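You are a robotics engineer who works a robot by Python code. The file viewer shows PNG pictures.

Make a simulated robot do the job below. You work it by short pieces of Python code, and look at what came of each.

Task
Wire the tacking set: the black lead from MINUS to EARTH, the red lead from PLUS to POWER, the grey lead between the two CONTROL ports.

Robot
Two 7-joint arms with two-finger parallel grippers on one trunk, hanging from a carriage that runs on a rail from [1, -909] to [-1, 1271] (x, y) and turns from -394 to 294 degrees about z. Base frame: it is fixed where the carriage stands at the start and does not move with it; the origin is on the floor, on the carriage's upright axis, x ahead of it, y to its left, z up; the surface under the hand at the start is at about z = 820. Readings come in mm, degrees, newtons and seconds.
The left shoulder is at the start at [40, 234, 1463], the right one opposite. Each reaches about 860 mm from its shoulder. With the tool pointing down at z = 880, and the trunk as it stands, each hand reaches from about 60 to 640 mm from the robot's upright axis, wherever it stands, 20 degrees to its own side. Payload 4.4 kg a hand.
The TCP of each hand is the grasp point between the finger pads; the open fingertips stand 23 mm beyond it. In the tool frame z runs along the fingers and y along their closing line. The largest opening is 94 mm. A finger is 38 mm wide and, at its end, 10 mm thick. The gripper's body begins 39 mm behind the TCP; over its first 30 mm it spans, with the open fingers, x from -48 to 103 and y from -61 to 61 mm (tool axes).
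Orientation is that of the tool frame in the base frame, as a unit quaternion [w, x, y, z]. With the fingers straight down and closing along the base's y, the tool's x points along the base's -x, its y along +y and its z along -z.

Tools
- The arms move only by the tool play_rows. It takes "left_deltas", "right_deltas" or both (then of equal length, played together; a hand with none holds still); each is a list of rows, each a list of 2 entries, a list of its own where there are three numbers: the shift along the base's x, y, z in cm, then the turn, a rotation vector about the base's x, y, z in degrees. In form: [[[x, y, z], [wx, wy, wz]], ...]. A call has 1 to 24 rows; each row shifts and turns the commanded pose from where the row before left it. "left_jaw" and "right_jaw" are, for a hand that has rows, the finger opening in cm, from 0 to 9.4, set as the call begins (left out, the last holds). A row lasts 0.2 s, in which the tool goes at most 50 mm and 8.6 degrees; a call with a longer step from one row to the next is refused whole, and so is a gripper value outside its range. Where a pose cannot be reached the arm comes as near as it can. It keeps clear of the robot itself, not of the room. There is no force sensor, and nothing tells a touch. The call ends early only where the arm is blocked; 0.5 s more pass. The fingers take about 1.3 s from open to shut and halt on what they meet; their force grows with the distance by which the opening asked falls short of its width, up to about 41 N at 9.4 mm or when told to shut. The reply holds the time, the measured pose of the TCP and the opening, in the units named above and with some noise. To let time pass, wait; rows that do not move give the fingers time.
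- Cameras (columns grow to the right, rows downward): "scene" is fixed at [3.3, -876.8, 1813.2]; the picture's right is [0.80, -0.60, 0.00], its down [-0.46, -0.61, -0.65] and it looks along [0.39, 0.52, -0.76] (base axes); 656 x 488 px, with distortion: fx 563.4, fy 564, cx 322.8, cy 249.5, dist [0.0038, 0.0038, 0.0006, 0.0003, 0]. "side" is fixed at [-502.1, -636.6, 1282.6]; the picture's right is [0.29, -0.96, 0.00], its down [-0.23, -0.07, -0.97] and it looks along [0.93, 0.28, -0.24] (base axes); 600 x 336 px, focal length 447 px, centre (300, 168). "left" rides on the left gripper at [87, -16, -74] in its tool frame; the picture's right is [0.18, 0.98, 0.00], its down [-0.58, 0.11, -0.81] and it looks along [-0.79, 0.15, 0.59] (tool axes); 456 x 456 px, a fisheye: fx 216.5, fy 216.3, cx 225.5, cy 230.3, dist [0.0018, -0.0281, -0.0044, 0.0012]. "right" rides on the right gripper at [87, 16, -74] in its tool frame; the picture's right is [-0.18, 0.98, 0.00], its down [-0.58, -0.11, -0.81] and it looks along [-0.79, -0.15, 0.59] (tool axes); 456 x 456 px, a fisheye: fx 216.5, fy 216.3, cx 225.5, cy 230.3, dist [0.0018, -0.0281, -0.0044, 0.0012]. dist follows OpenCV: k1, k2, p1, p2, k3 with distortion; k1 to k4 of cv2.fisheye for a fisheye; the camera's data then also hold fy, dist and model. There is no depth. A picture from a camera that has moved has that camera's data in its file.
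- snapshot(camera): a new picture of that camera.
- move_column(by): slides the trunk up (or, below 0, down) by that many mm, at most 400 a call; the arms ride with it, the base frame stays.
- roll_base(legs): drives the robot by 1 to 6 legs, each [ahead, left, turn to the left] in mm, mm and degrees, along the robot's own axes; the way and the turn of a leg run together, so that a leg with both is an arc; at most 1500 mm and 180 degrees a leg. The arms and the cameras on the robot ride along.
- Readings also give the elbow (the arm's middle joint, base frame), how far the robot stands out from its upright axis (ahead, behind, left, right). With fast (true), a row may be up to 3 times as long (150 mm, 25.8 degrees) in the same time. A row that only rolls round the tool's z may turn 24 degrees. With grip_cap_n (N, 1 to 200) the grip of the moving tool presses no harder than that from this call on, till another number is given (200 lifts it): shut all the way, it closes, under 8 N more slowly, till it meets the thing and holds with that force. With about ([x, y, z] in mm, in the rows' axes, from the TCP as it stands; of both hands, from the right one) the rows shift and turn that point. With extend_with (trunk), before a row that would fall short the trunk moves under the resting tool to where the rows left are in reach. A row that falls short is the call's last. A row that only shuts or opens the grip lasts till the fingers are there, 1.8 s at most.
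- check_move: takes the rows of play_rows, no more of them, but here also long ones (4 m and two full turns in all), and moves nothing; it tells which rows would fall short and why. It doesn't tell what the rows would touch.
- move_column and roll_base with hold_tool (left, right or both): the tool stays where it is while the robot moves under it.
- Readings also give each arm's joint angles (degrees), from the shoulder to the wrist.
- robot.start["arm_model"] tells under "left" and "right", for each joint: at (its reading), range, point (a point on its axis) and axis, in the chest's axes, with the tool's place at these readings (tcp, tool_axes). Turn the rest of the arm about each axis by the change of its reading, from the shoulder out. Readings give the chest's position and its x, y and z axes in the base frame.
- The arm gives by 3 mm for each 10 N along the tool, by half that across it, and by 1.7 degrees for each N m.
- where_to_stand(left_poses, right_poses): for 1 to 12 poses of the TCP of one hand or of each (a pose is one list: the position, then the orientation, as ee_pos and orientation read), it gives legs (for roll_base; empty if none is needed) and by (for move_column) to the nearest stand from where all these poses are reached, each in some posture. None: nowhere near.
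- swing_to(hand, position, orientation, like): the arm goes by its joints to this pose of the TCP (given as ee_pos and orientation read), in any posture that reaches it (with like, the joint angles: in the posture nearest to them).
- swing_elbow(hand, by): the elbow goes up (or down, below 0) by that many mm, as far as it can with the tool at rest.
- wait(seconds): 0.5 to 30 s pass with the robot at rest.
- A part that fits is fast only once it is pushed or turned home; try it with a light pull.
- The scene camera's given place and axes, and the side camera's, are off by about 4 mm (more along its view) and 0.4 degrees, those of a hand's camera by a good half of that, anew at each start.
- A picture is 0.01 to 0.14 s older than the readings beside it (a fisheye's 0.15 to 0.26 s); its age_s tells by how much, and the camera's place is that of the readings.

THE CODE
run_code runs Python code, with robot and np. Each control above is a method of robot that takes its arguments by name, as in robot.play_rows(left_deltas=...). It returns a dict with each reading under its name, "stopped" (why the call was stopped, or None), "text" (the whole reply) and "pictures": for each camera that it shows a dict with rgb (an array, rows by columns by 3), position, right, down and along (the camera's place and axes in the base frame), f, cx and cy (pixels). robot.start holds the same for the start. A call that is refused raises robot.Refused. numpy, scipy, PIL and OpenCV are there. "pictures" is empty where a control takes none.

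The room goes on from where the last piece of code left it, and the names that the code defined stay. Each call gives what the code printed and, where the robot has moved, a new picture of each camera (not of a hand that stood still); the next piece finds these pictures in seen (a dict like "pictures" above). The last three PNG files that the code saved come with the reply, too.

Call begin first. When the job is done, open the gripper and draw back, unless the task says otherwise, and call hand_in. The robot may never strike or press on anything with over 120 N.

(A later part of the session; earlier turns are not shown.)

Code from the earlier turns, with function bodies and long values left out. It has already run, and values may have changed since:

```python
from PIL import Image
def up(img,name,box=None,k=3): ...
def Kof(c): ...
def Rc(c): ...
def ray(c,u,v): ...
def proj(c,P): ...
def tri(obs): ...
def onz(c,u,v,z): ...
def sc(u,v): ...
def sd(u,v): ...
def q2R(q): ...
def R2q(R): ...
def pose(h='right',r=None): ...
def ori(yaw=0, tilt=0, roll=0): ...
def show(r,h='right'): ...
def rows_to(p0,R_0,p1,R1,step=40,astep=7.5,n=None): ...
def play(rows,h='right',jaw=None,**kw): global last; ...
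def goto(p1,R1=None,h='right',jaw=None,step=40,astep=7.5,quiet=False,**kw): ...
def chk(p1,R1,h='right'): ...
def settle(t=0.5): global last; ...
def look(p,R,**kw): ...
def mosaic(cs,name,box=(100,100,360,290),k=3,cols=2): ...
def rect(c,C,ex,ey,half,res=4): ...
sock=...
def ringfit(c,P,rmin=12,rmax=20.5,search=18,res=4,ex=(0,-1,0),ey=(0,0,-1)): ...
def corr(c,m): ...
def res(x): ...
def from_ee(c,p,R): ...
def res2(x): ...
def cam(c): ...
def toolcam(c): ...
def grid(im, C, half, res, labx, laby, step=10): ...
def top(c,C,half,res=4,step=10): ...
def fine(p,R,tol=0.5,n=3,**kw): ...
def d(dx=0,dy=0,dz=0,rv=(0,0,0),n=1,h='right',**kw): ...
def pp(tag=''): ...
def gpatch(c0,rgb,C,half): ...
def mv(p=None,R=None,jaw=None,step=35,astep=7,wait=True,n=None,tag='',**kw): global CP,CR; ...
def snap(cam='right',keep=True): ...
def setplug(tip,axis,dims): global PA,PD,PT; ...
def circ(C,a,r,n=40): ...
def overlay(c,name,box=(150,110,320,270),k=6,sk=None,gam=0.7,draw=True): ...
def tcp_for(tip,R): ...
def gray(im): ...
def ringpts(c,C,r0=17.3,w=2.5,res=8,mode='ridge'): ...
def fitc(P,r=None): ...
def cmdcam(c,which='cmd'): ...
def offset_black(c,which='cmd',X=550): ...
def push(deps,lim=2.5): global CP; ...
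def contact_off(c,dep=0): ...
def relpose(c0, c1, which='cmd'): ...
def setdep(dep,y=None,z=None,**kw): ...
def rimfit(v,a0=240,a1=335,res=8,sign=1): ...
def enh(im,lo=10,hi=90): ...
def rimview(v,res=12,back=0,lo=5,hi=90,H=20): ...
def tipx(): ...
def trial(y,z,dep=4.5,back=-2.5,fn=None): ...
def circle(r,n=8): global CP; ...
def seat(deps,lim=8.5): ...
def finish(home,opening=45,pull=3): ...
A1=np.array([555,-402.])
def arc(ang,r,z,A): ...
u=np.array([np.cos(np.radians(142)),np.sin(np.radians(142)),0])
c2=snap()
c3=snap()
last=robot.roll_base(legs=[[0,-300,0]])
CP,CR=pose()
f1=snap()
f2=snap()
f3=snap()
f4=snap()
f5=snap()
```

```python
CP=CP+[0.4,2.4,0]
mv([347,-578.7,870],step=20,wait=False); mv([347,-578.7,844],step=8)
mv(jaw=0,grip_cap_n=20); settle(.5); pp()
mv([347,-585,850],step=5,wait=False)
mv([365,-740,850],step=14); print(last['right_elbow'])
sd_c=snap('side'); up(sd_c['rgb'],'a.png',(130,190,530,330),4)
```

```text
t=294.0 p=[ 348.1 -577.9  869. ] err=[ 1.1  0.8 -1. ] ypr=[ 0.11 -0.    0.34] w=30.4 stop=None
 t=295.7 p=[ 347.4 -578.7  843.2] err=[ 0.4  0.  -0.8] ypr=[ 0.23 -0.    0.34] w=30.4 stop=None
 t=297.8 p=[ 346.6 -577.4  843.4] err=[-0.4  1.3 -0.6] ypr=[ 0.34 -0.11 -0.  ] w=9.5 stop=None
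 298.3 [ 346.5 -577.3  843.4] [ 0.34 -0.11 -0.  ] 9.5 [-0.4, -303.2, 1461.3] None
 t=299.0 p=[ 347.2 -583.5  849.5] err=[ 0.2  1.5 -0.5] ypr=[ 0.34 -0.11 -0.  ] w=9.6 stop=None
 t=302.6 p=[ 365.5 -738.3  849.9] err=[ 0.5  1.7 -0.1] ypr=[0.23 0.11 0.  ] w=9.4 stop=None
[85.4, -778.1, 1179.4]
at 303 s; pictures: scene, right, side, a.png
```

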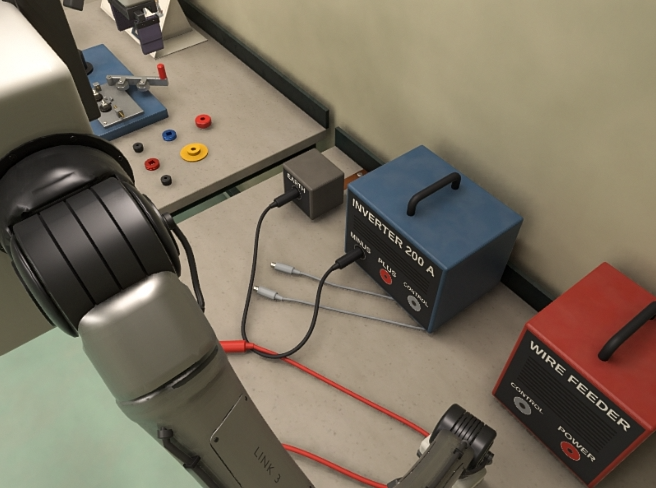

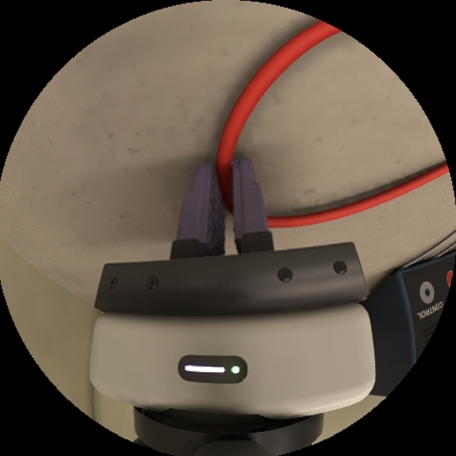

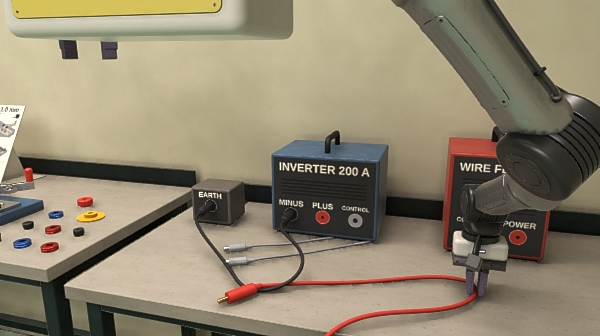

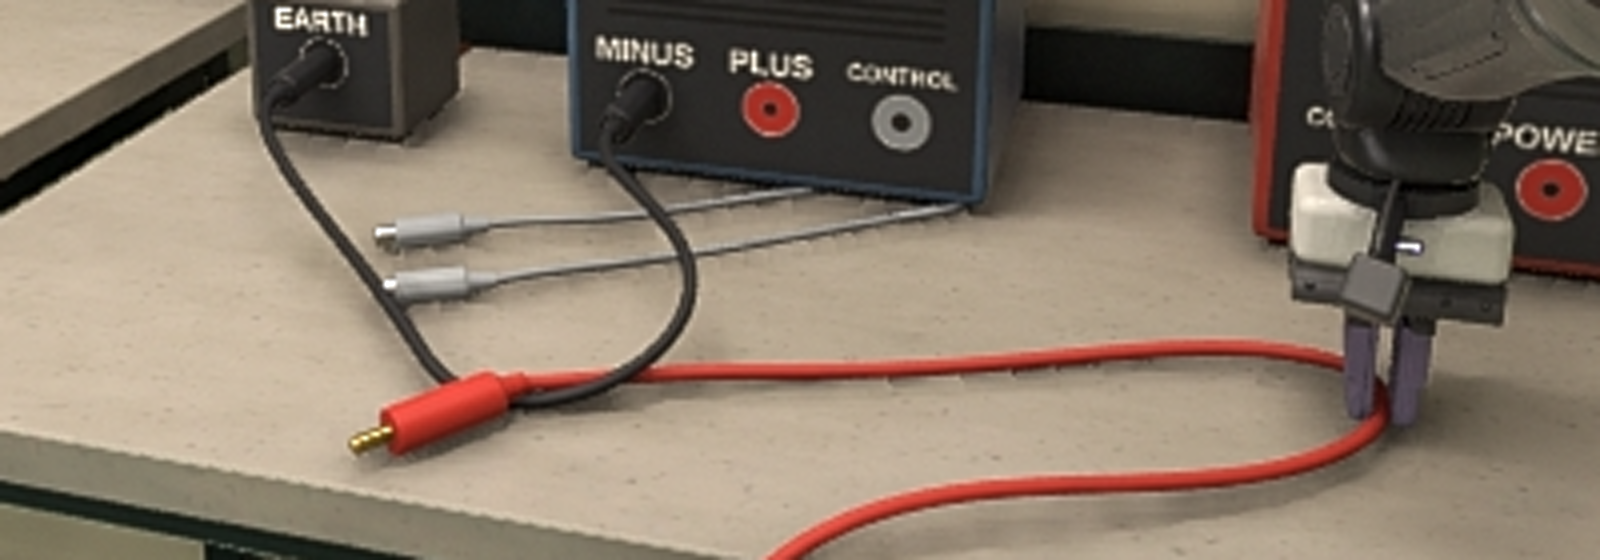

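```python
cl_=snap('left',False); c=snap(); sc_=snap('scene')
up(cl_['rgb'],'a.png',(0,0,260,260),4)
up(sc_['rgb'],'b.png',(180,250,500,488),4)
sd_c=snap('side')
for uv in [(222,301),(236,296),(258,285),(330,331),(350,320),(400,311),(450,308)]: print(uv,onz(sd_c,*uv,828))
for uv in [(65,285),(130,299),(200,314),(290,333)]: print('edge',onz(sd_c,*uv,820))
```

```text
(222, 301) [ 191.3  -269.98  828.  ]
(236, 296) [ 216.02 -287.87  828.  ]
(258, 285) [ 268.95 -312.69  828.  ]
(330, 331) [ 157.14 -490.23  828.  ]
(350, 320) [ 199.54 -516.81  828.  ]
(400, 311) [ 254.95 -599.57  828.  ]
(450, 308) [ 292.34 -687.96  828.  ]
edge [165.54  78.79 820.  ]
edge [157.7  -86.91 820.  ]
edge [ 150.45 -245.05  820.  ]
edge [ 143.06 -422.92  820.  ]
at 306 s; pictures: a.png, b.png
```

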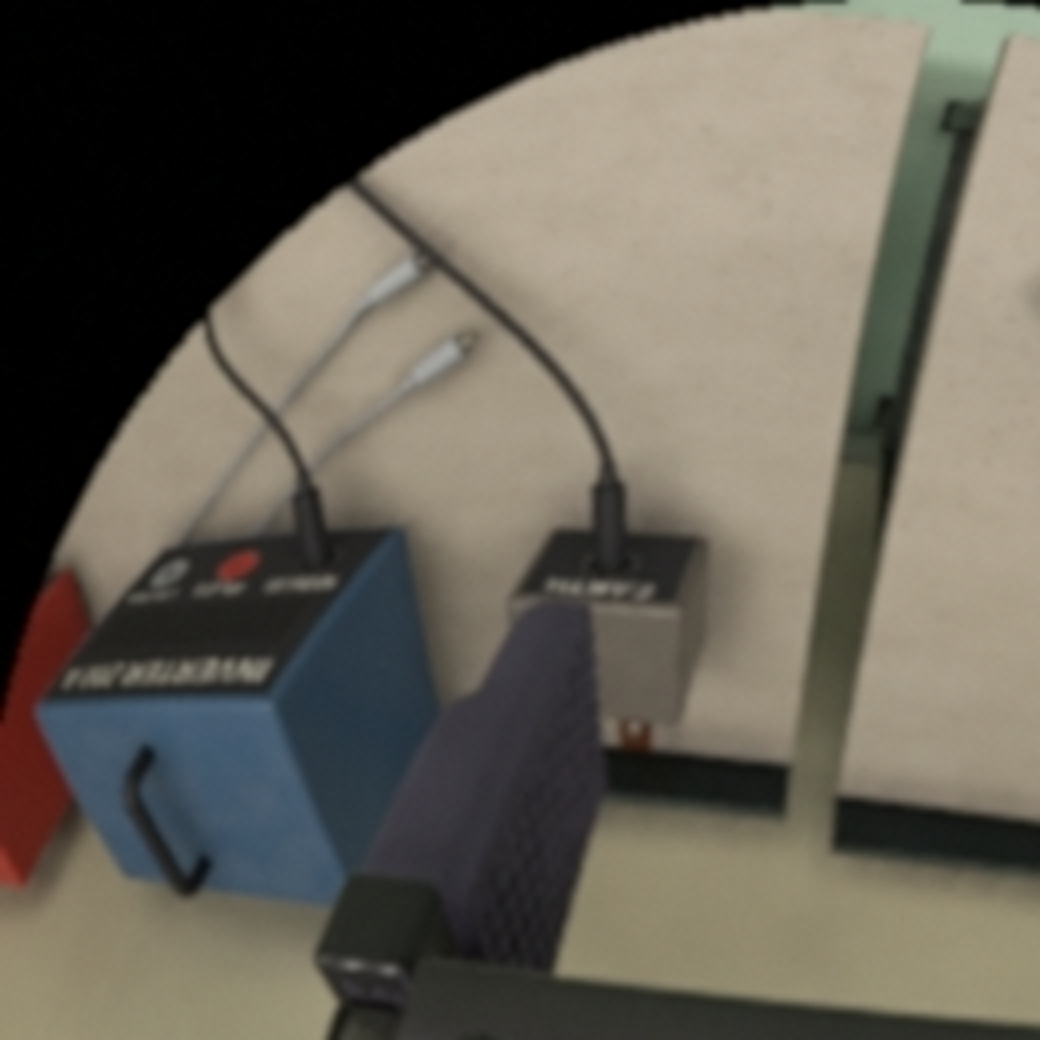

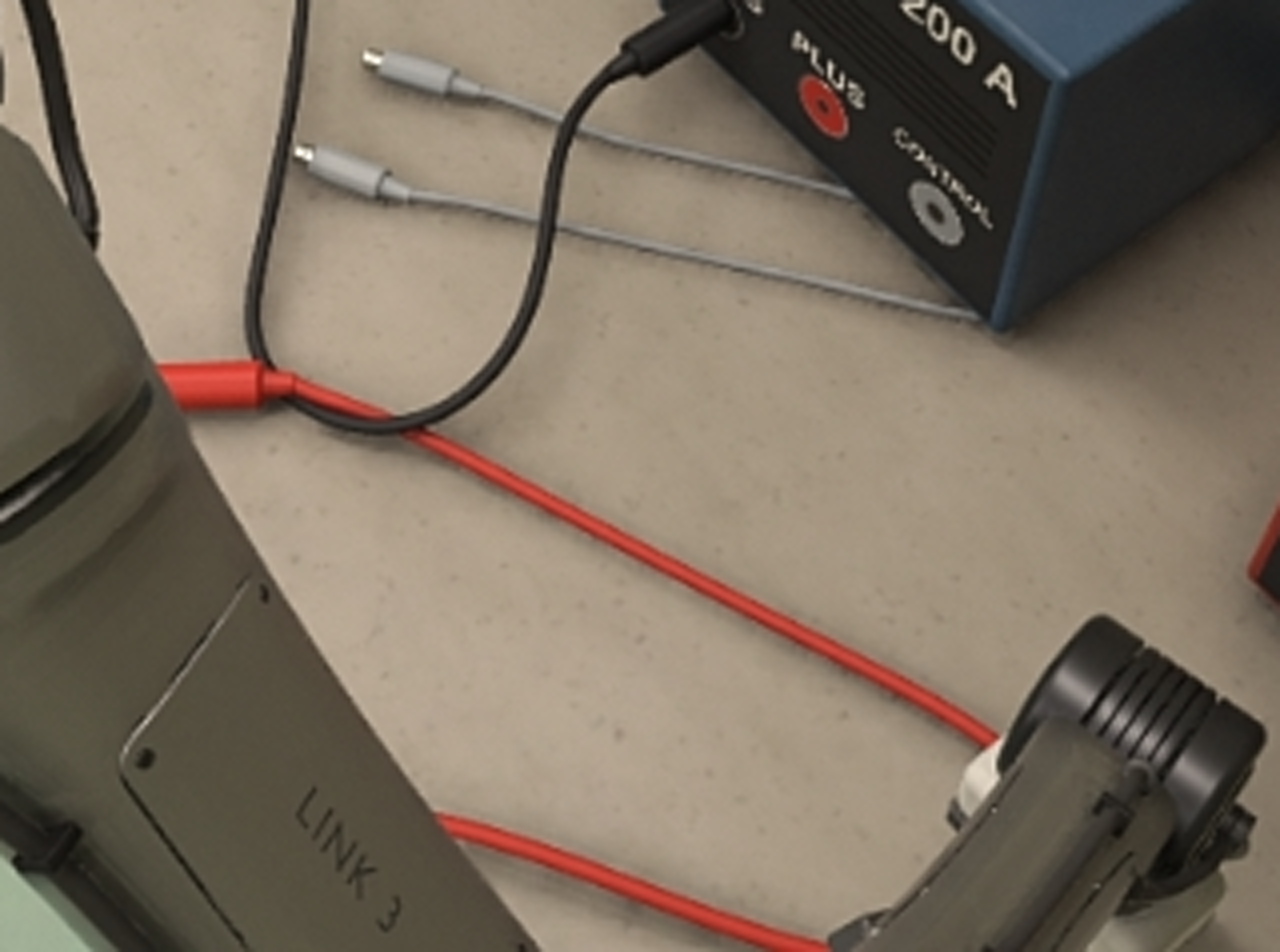

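```python
mv([410,-730,960],ori(-10,0),step=15); print(last['right_elbow'])
s1=snap('side')
mv([445,-780,1010],ori(-15,0),step=12); print(last['right_elbow'])
s2_=snap('side')
mosaic([s1,s2_],'a.png',(150,130,560,336),3,1)
```

```text
t=308.6 p=[ 408.8 -727.3  959.1] err=[-1.2  2.7 -0.9] ypr=[-9.87 -0.12 -0.1 ] w=9.2 stop=None
[100.7, -803.4, 1200.2]
 t=311.2 p=[ 443.9 -778.3 1010.9] err=[-1.1  1.7  0.9] ypr=[-14.59  -0.24  -0.08] w=9.0 stop=None
[125.6, -816.8, 1223.8]
at 312 s; pictures: scene, right, side, a.png
```

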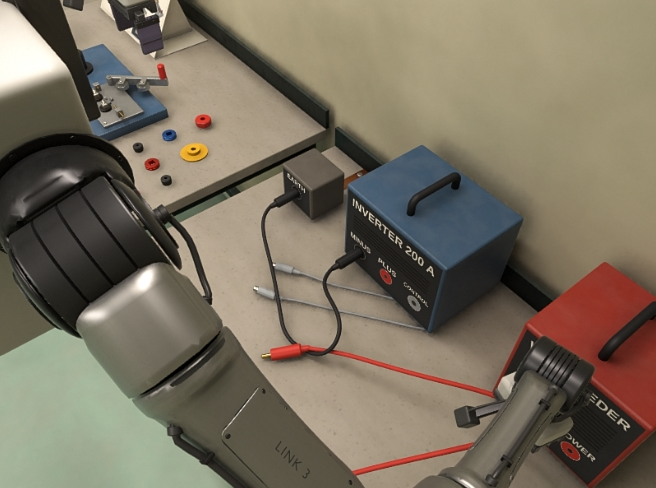

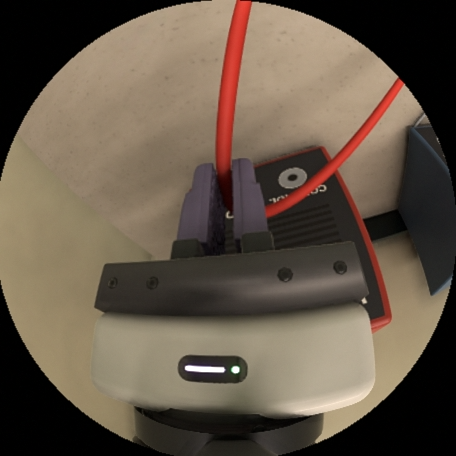

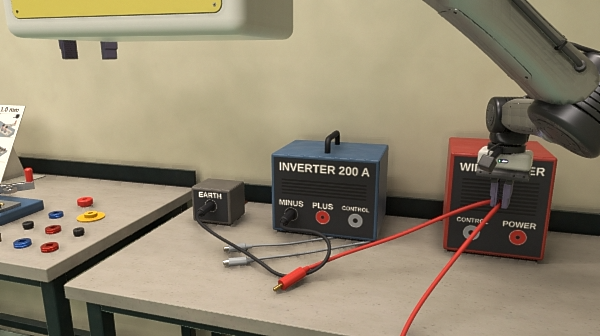

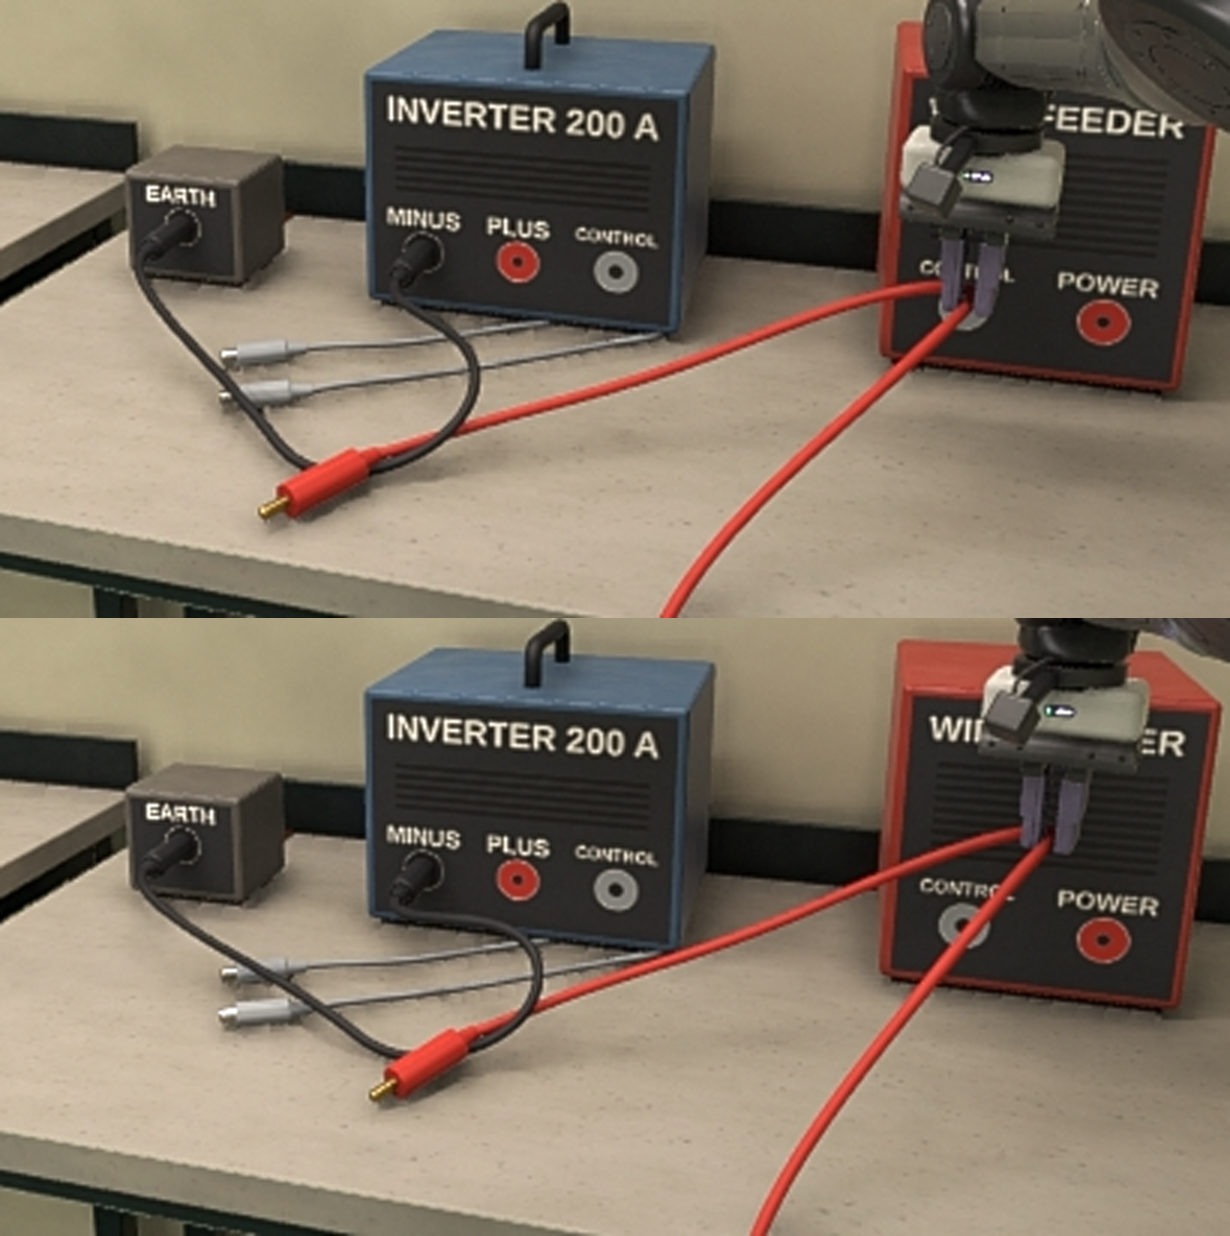

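```python
chk([420,-600,1290],ori(-15,0))
mv([430,-640,1170],ori(-15,0),step=18)
s1=snap('side')
mv([420,-600,1280],ori(-15,0),step=12); print(last['right_elbow'])
s2_=snap('side')
mosaic([s1,s2_],'a.png',(150,0,560,336),2,2)
```

```text
every row is in reach
 t=315.0 p=[ 431.1 -638.6 1169. ] err=[ 1.1  1.4 -1. ] ypr=[-14.82   0.    -0.  ] w=8.0 stop=None
 t=318.1 p=[ 421.8 -599.9 1280.5] err=[1.8 0.1 0.5] ypr=[-14.82   0.03   0.23] w=8.0 stop=None
[224.6, -846.1, 1350.5]
at 318 s; pictures: scene, right, side, a.png
```

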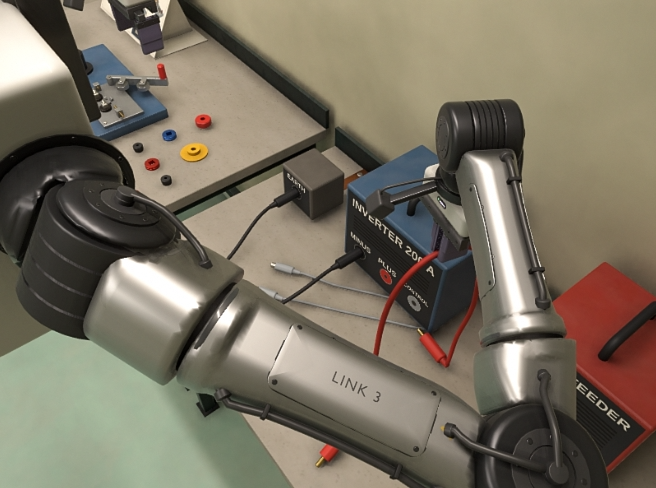

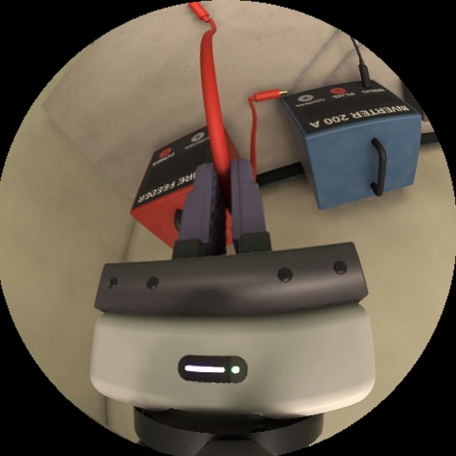

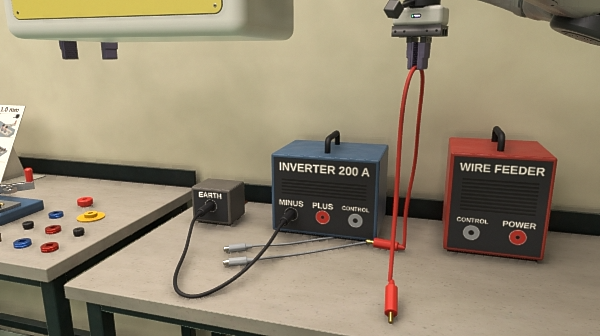

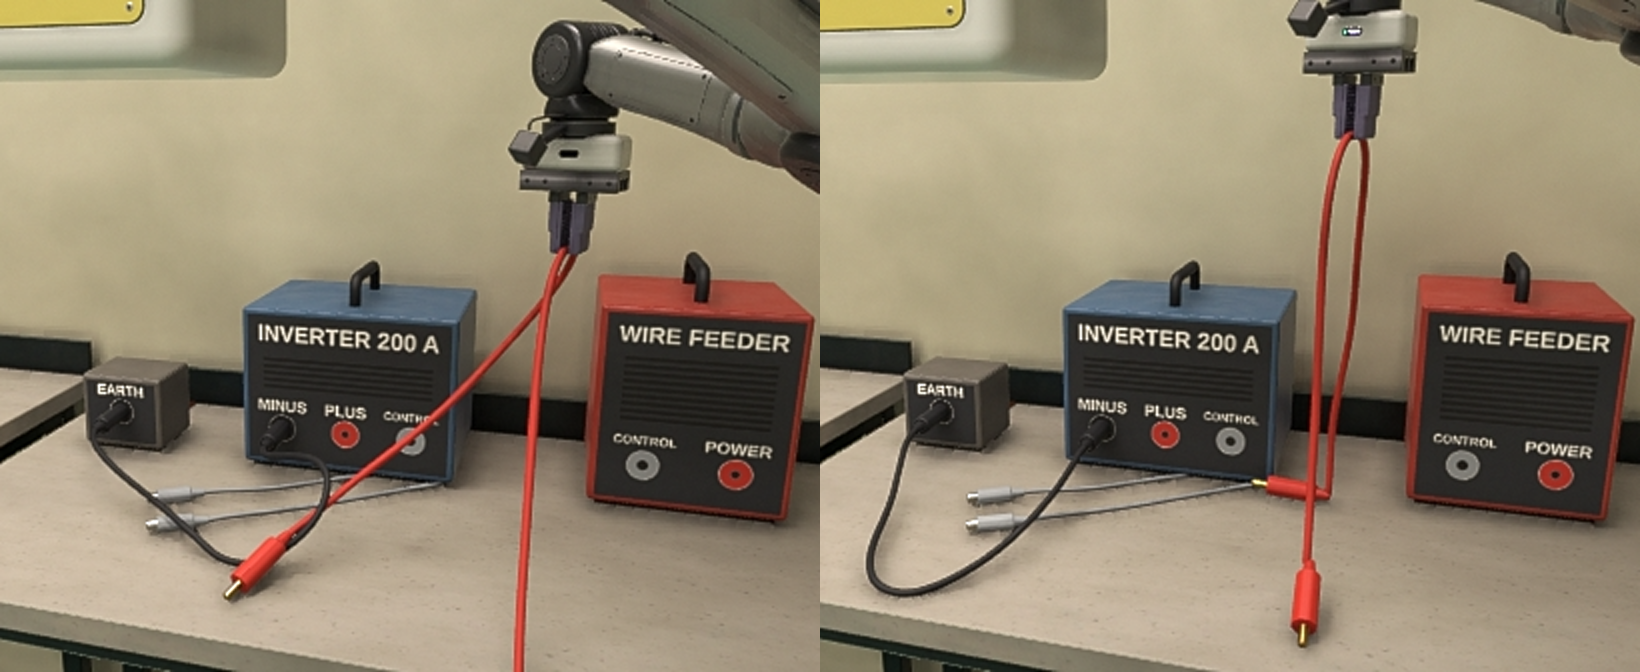

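```python
chk([400,-950,860],ori(-25,0))
mv([440,-720,1300],ori(-25,0),step=14); s1=snap('side')
mv([440,-860,1190],ori(-25,0),step=14); s2_=snap('side'); print(last['right_elbow'],last['stands out'])
mosaic([s1,s2_],'a.png',(250,0,600,336),2.4,2)
```

```text
every row is in reach
 t=321.7 p=[ 440.1 -718.4 1302.1] err=[0.1 1.6 2.1] ypr=[-25.07   0.    -0.  ] w=8.0 stop=None
 t=325.4 p=[ 441.2 -858.8 1189.3] err=[ 1.2  1.2 -0.7] ypr=[-25.07  -0.11   0.02] w=8.0 stop=None
[120.6, -897.4, 1403.5] [489.0, 94.0, 679.0, 662.0]
at 326 s; pictures: scene, right, side, a.png
```

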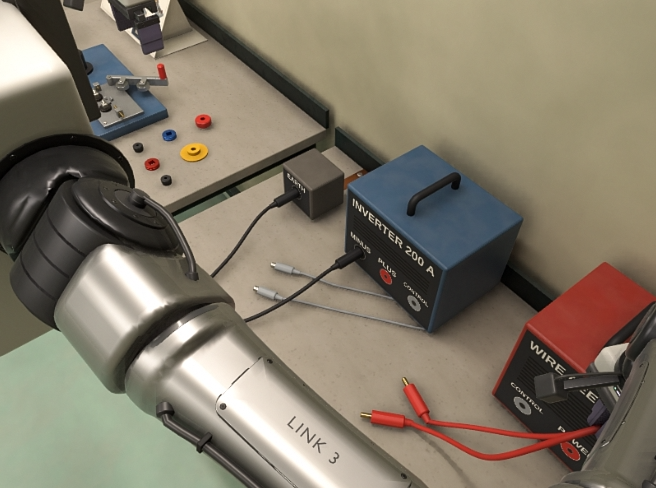

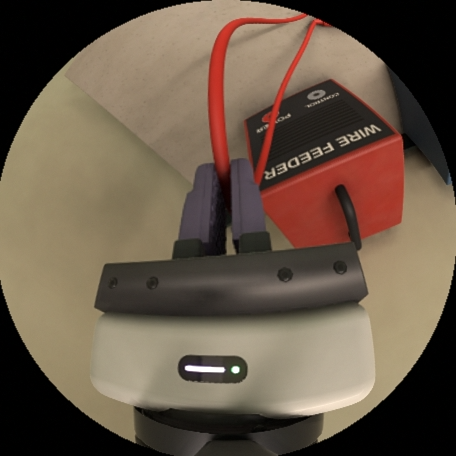

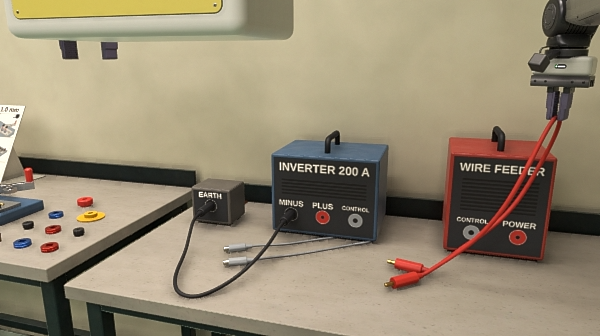

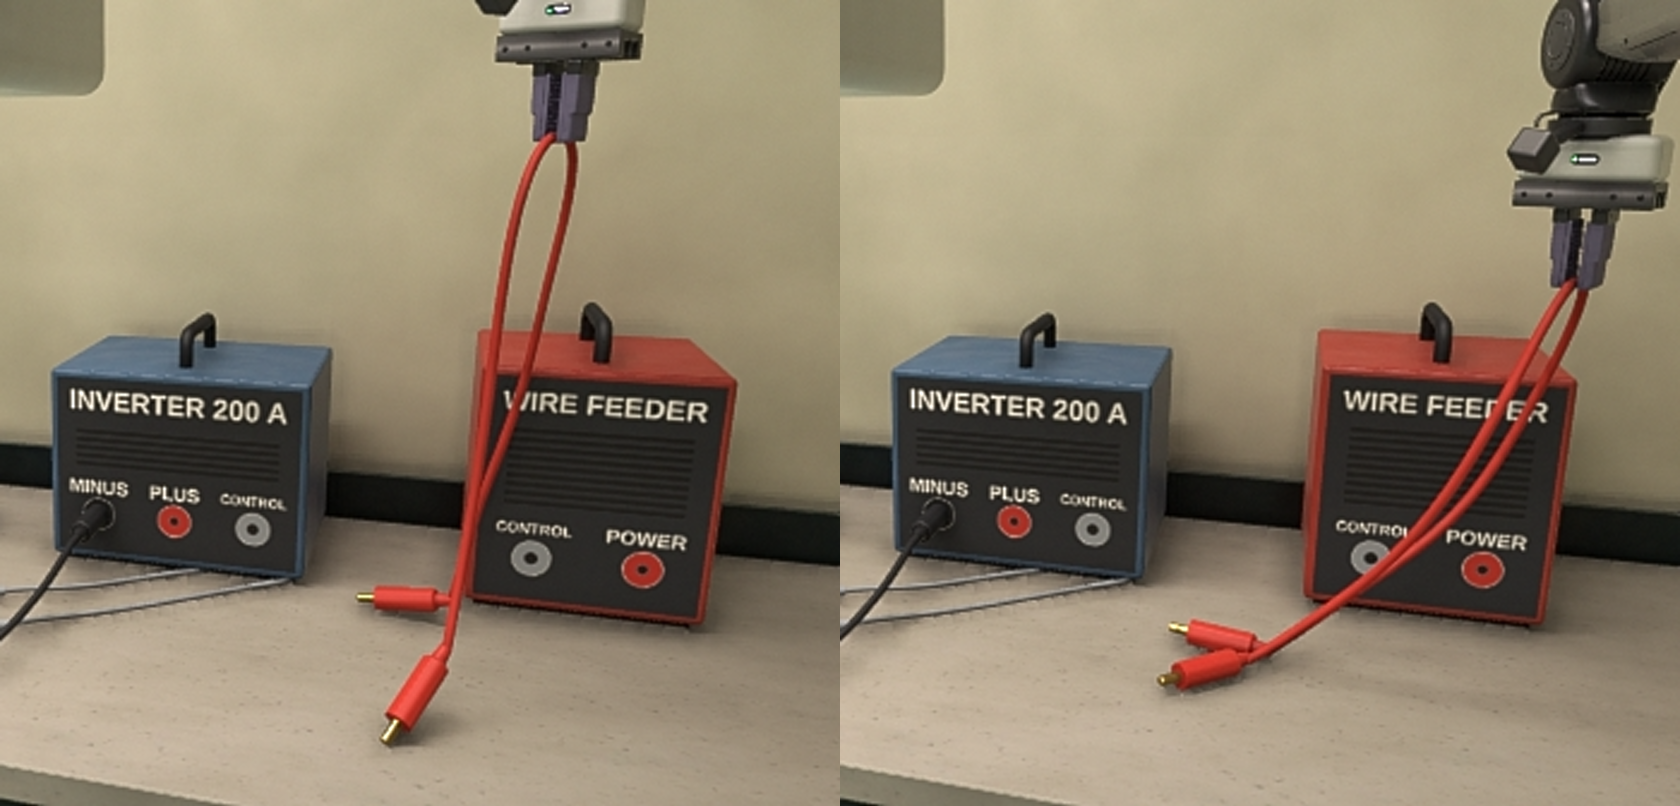

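```python
mv([410,-950,1070],ori(-15,0),step=14); print(last['right_elbow'],last['stands out'])
chk([370,-990,846],ori(-5,0))
s1=snap('side')
mv([385,-985,950],ori(-10,0),step=12); print(last['right_elbow'],last['stands out'])
s2_=snap('side')
mosaic([s1,s2_],'a.png',(300,100,600,336),2.8,2)
```

```text
t=328.8 p=[ 410.7 -948.7 1069.2] err=[ 0.7  1.3 -0.8] ypr=[-15.06  -0.14  -0.21] w=8.0 stop=None
[123.7, -891.0, 1371.3] [460.0, 94.0, 679.0, 701.0]
right hand would fall short: row 4 (row 4: the arm is stretched; short by 29.0 mm and 1.0 degrees; the last pose is in reach with the trunk moved by -150.0 mm; with extend_with the robot looks for a place from which the rows are in reach)
 t=332.0 p=[ 384.3 -984.3  949.1] err=[-0.7  0.7 -0.9] ypr=[-10.1   -0.01  -0.11] w=8.0 stop=None
[149.4, -856.1, 1298.1] [439.0, 94.0, 679.0, 735.0]
at 332 s; pictures: scene, right, side, a.png
```

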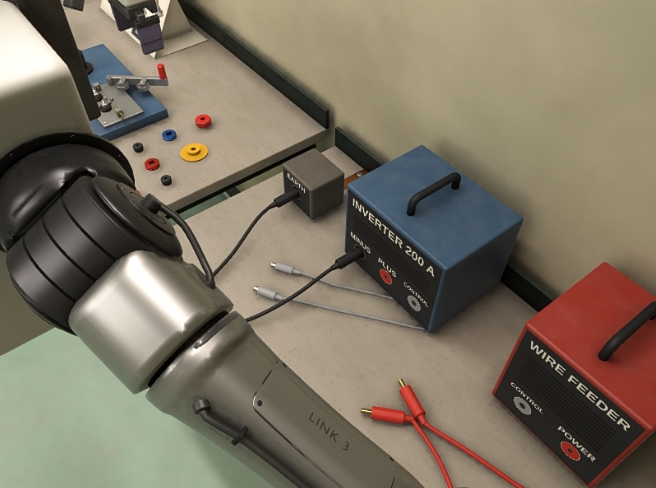

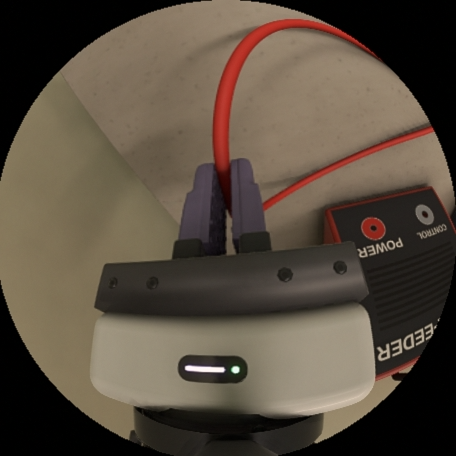

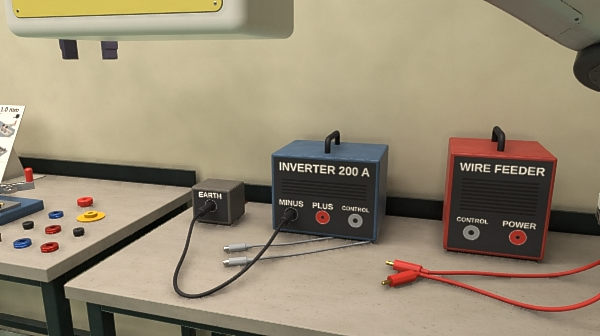

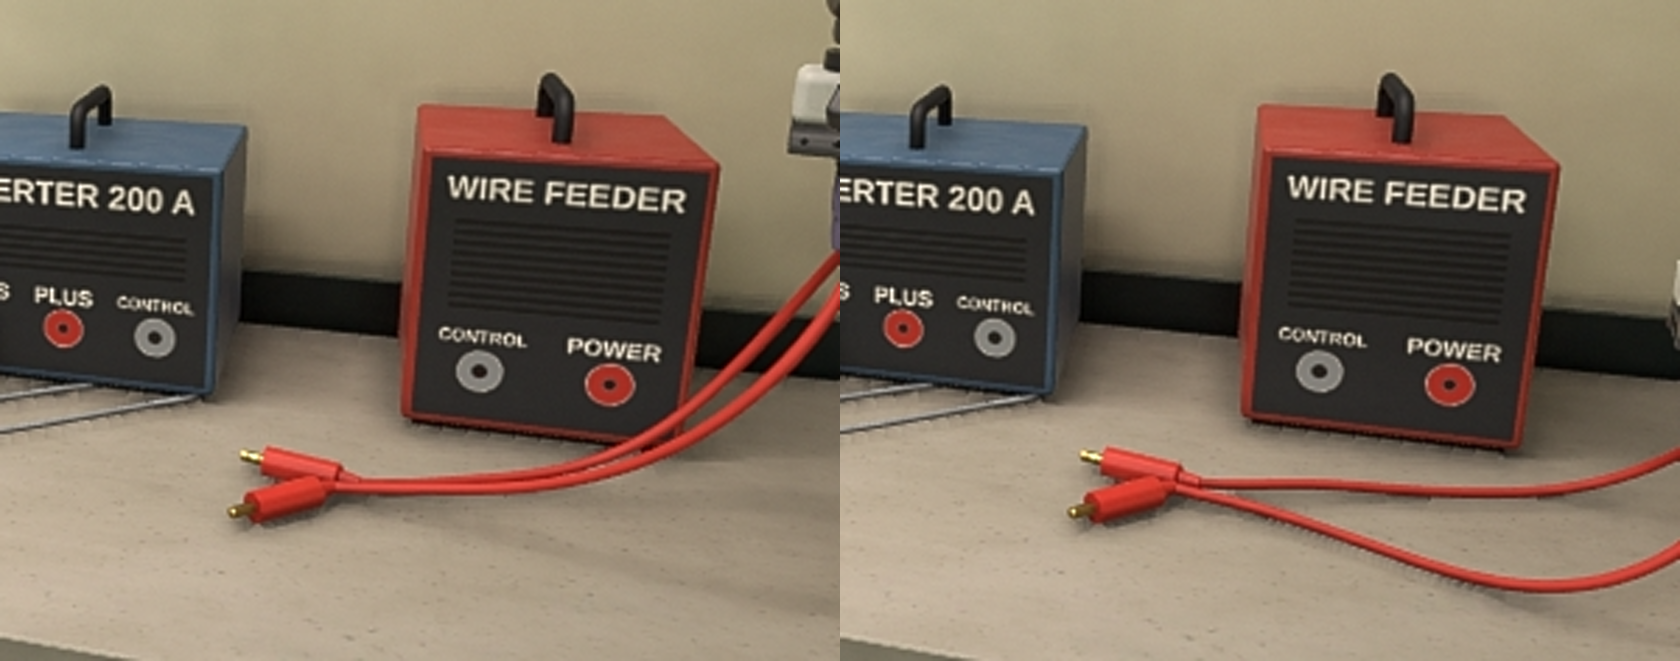

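```python
last=robot.move_column(by=-70); settle(); show(last); print(last['chest position'])
CP=CP+[0,0,-70]
chk([375,-1015,846],ori(-5,0))
mv([375,-1015,846],ori(-5,0),step=10); print(last['right_elbow'],last['stands out'])
mv(jaw=22,grip_cap_n=200); settle(.5)
mv([375,-990,930],step=20)
mv([400,-700,1050],ori(0,0))
c=snap(); Image.fromarray(top(cam(c),[370,-780,825],(320,200),2.5,20)).save('a.png')
```

```text
t=333.9 right p=[ 385.8 -985.4  879. ] yaw/roll/tilt=-10.1,-0.0,-0.1 w=7.8 stopped=None j=[29.4, 62.7, -59.7, 47.8, 89.1, -54.6, -11.6]
[2.0, -302.0, 1392.1]
every row is in reach
 t=335.7 p=[  377.8 -1013.5   847.2] err=[2.8 1.5 1.2] ypr=[-5.16  0.35  0.21] w=8.0 stop=None
[192.6, -815.9, 1193.0] [431.0, 94.0, 679.0, 771.0]
 t=336.9 p=[  374.8 -1014.7   845.8] err=[-0.2  0.3 -0.2] ypr=[-5.16 -0.12 -0.11] w=22.1 stop=None
 t=339.4 p=[ 376.1 -989.5  929.6] err=[ 1.1  0.5 -0.4] ypr=[-5.16 -0.12 -0.11] w=22.1 stop=None
 t=342.2 p=[ 401.  -699.9 1048.4] err=[ 1.   0.1 -1.6] ypr=[-0.23 -0.23 -0.23] w=22.1 stop=None
at 342 s; pictures: scene, right, left, side, a.png
```

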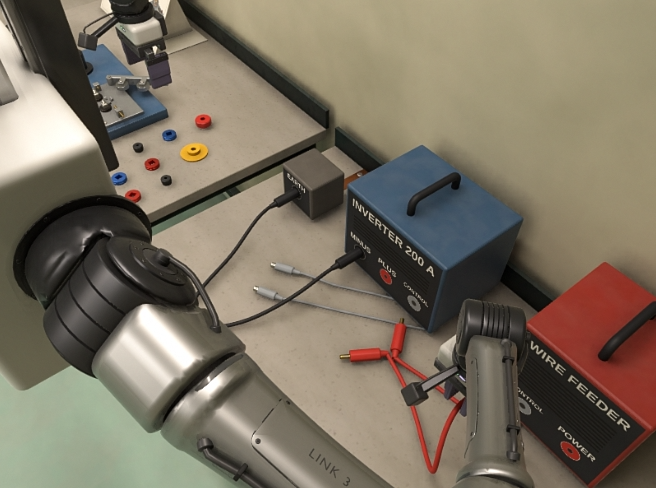

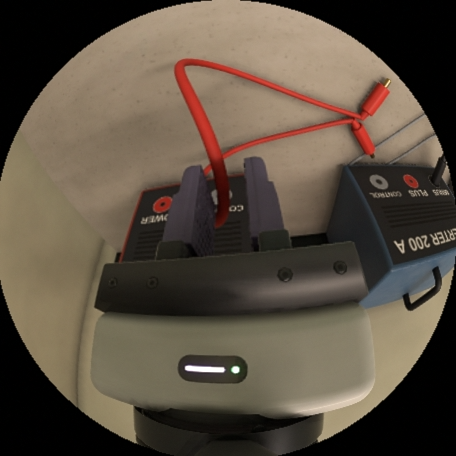

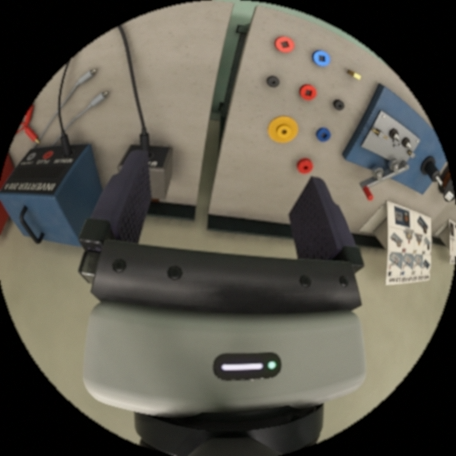

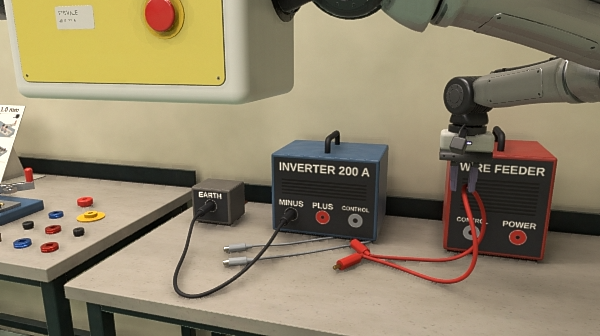

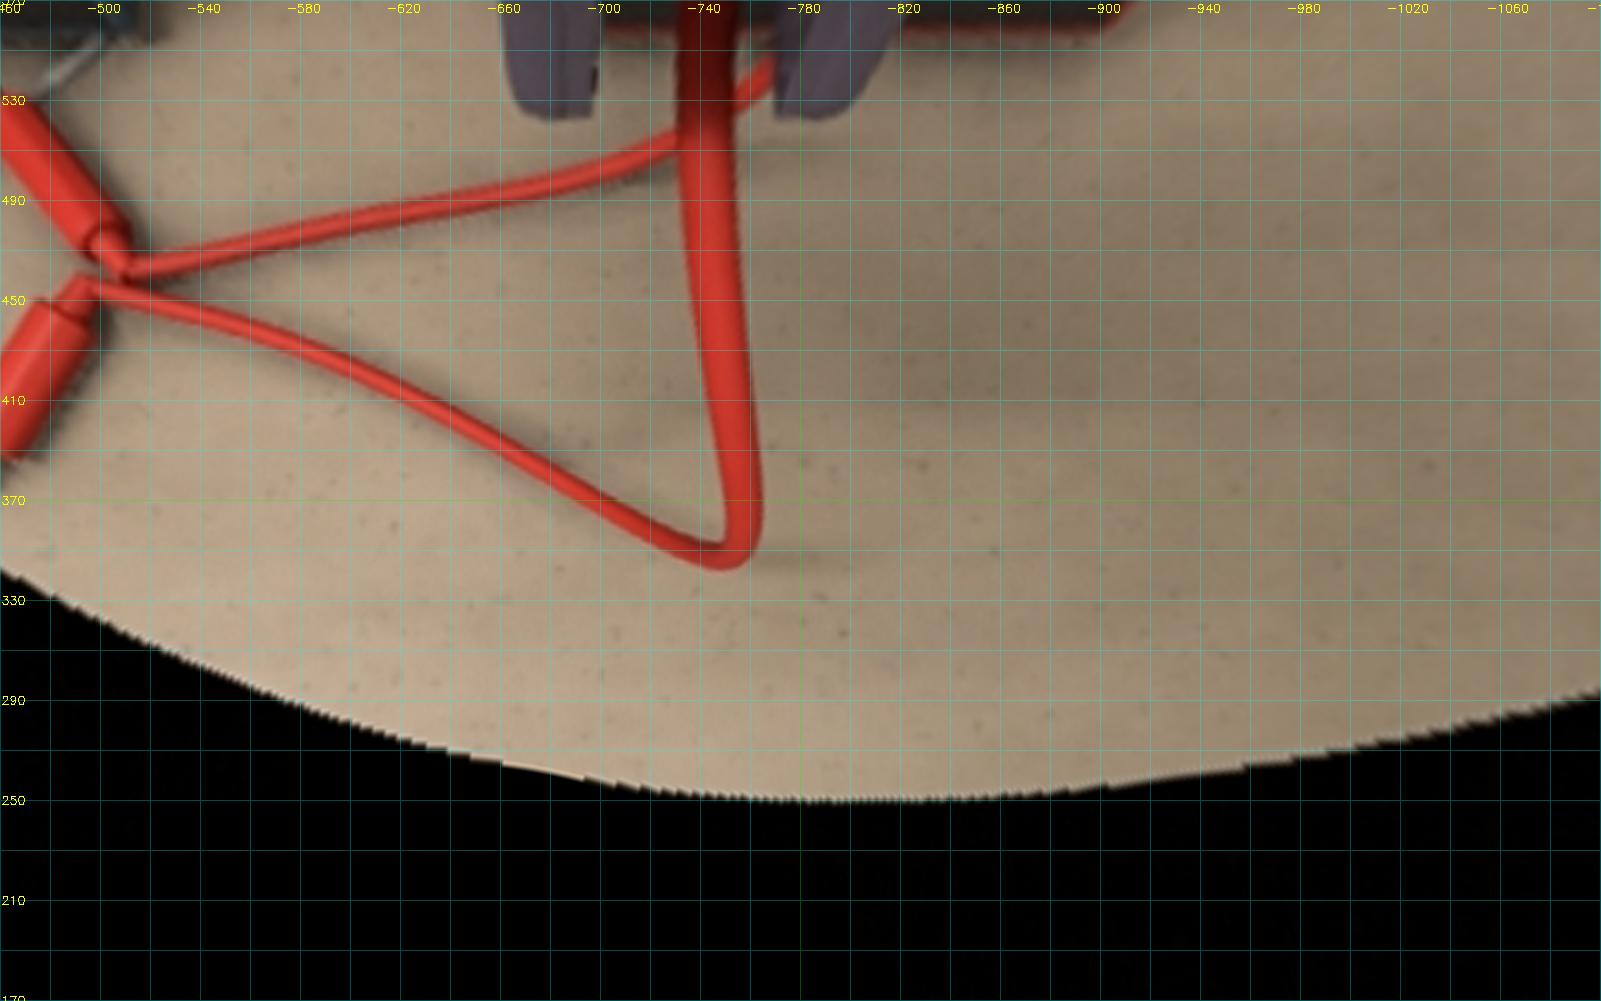

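```python
mv(jaw=0,grip_cap_n=20); settle(.5); pp()
mv([390,-860,1080],ori(0,0),step=18)
mv([370,-1000,960],ori(-5,0),step=16)
s1=snap('side')
mv([365,-1020,852],ori(-5,0),step=12); print(last['right_elbow'],last['stands out'])
s2_=snap('side'); c=snap()
mosaic([s1,s2_],'a.png',(300,100,600,336),2.8,2)
```

```text
t=344.1 p=[ 401.4 -699.  1049.6] err=[ 1.4  1.  -0.4] ypr=[-0.   -0.11 -0.  ] w=7.9 stop=None
 344.6 [ 401.4 -699.  1049.6] [-0.   -0.11 -0.  ] 7.9 [0.4, -302.7, 1391.0] None
 t=347.6 p=[ 390.1 -858.8 1078.4] err=[ 0.1  1.2 -1.6] ypr=[ 0.11  0.   -0.  ] w=7.9 stop=None
 t=351.0 p=[ 370.9 -999.2  958.5] err=[ 0.9  0.8 -1.5] ypr=[-5.16 -0.12 -0.11] w=7.9 stop=None
 t=354.1 p=[  365.9 -1021.    852.3] err=[ 0.9 -1.   0.3] ypr=[-5.16  0.1  -0.23] w=8.0 stop=None
[176.1, -829.5, 1202.1] [422.0, 94.0, 679.0, 776.0]
at 354 s; pictures: scene, right, side, a.png
```

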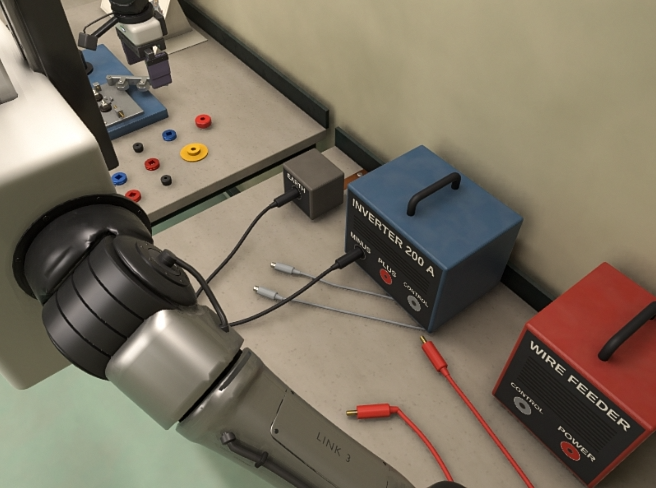

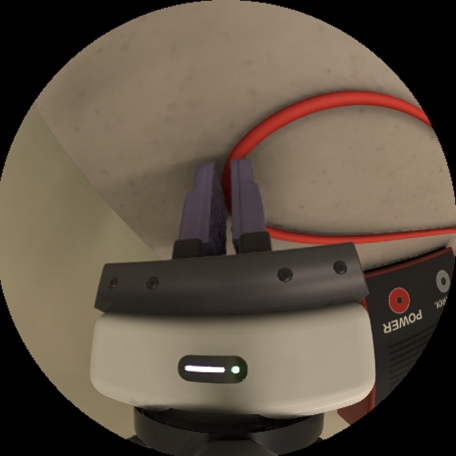

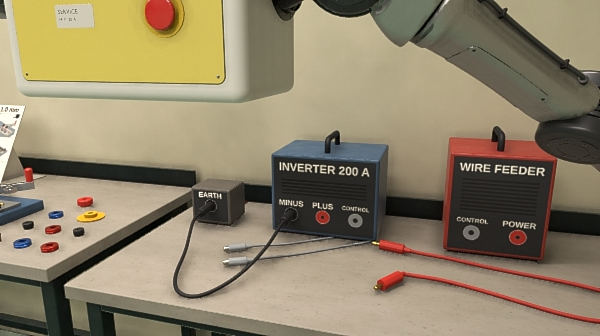

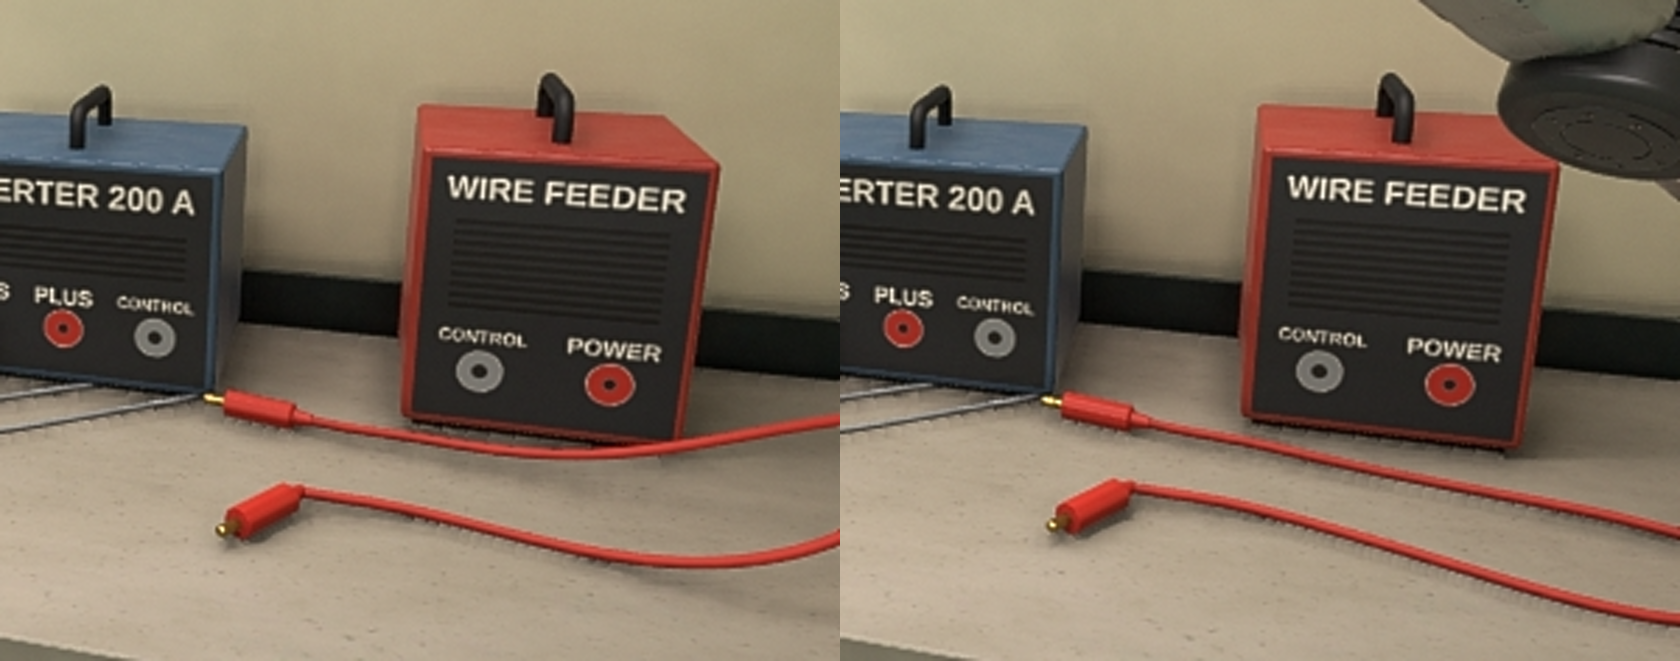

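```python
mv([365,-1020,846],step=6)
mv(jaw=80,grip_cap_n=200); settle(.5)
mv([365,-1010,900],step=12)
c=snap(); up(c['rgb'],'a.png',(60,20,456,290),3)
```

```text
t=355.1 p=[  364.7 -1020.5   851.3] err=[-0.3 -0.5  5.3] ypr=[-5.27  0.43 -0.59] w=7.8 stop=None
 t=357.0 p=[  364.5 -1026.2   850.6] err=[-0.5 -6.2  4.6] ypr=[-5.04 -0.01 -0.23] w=78.8 stop=None
 t=359.4 p=[  365.9 -1009.3   900.1] err=[0.9 0.7 0.1] ypr=[-4.93  0.11 -0.  ] w=79.5 stop=None
at 359 s; pictures: scene, right, side, a.png
```

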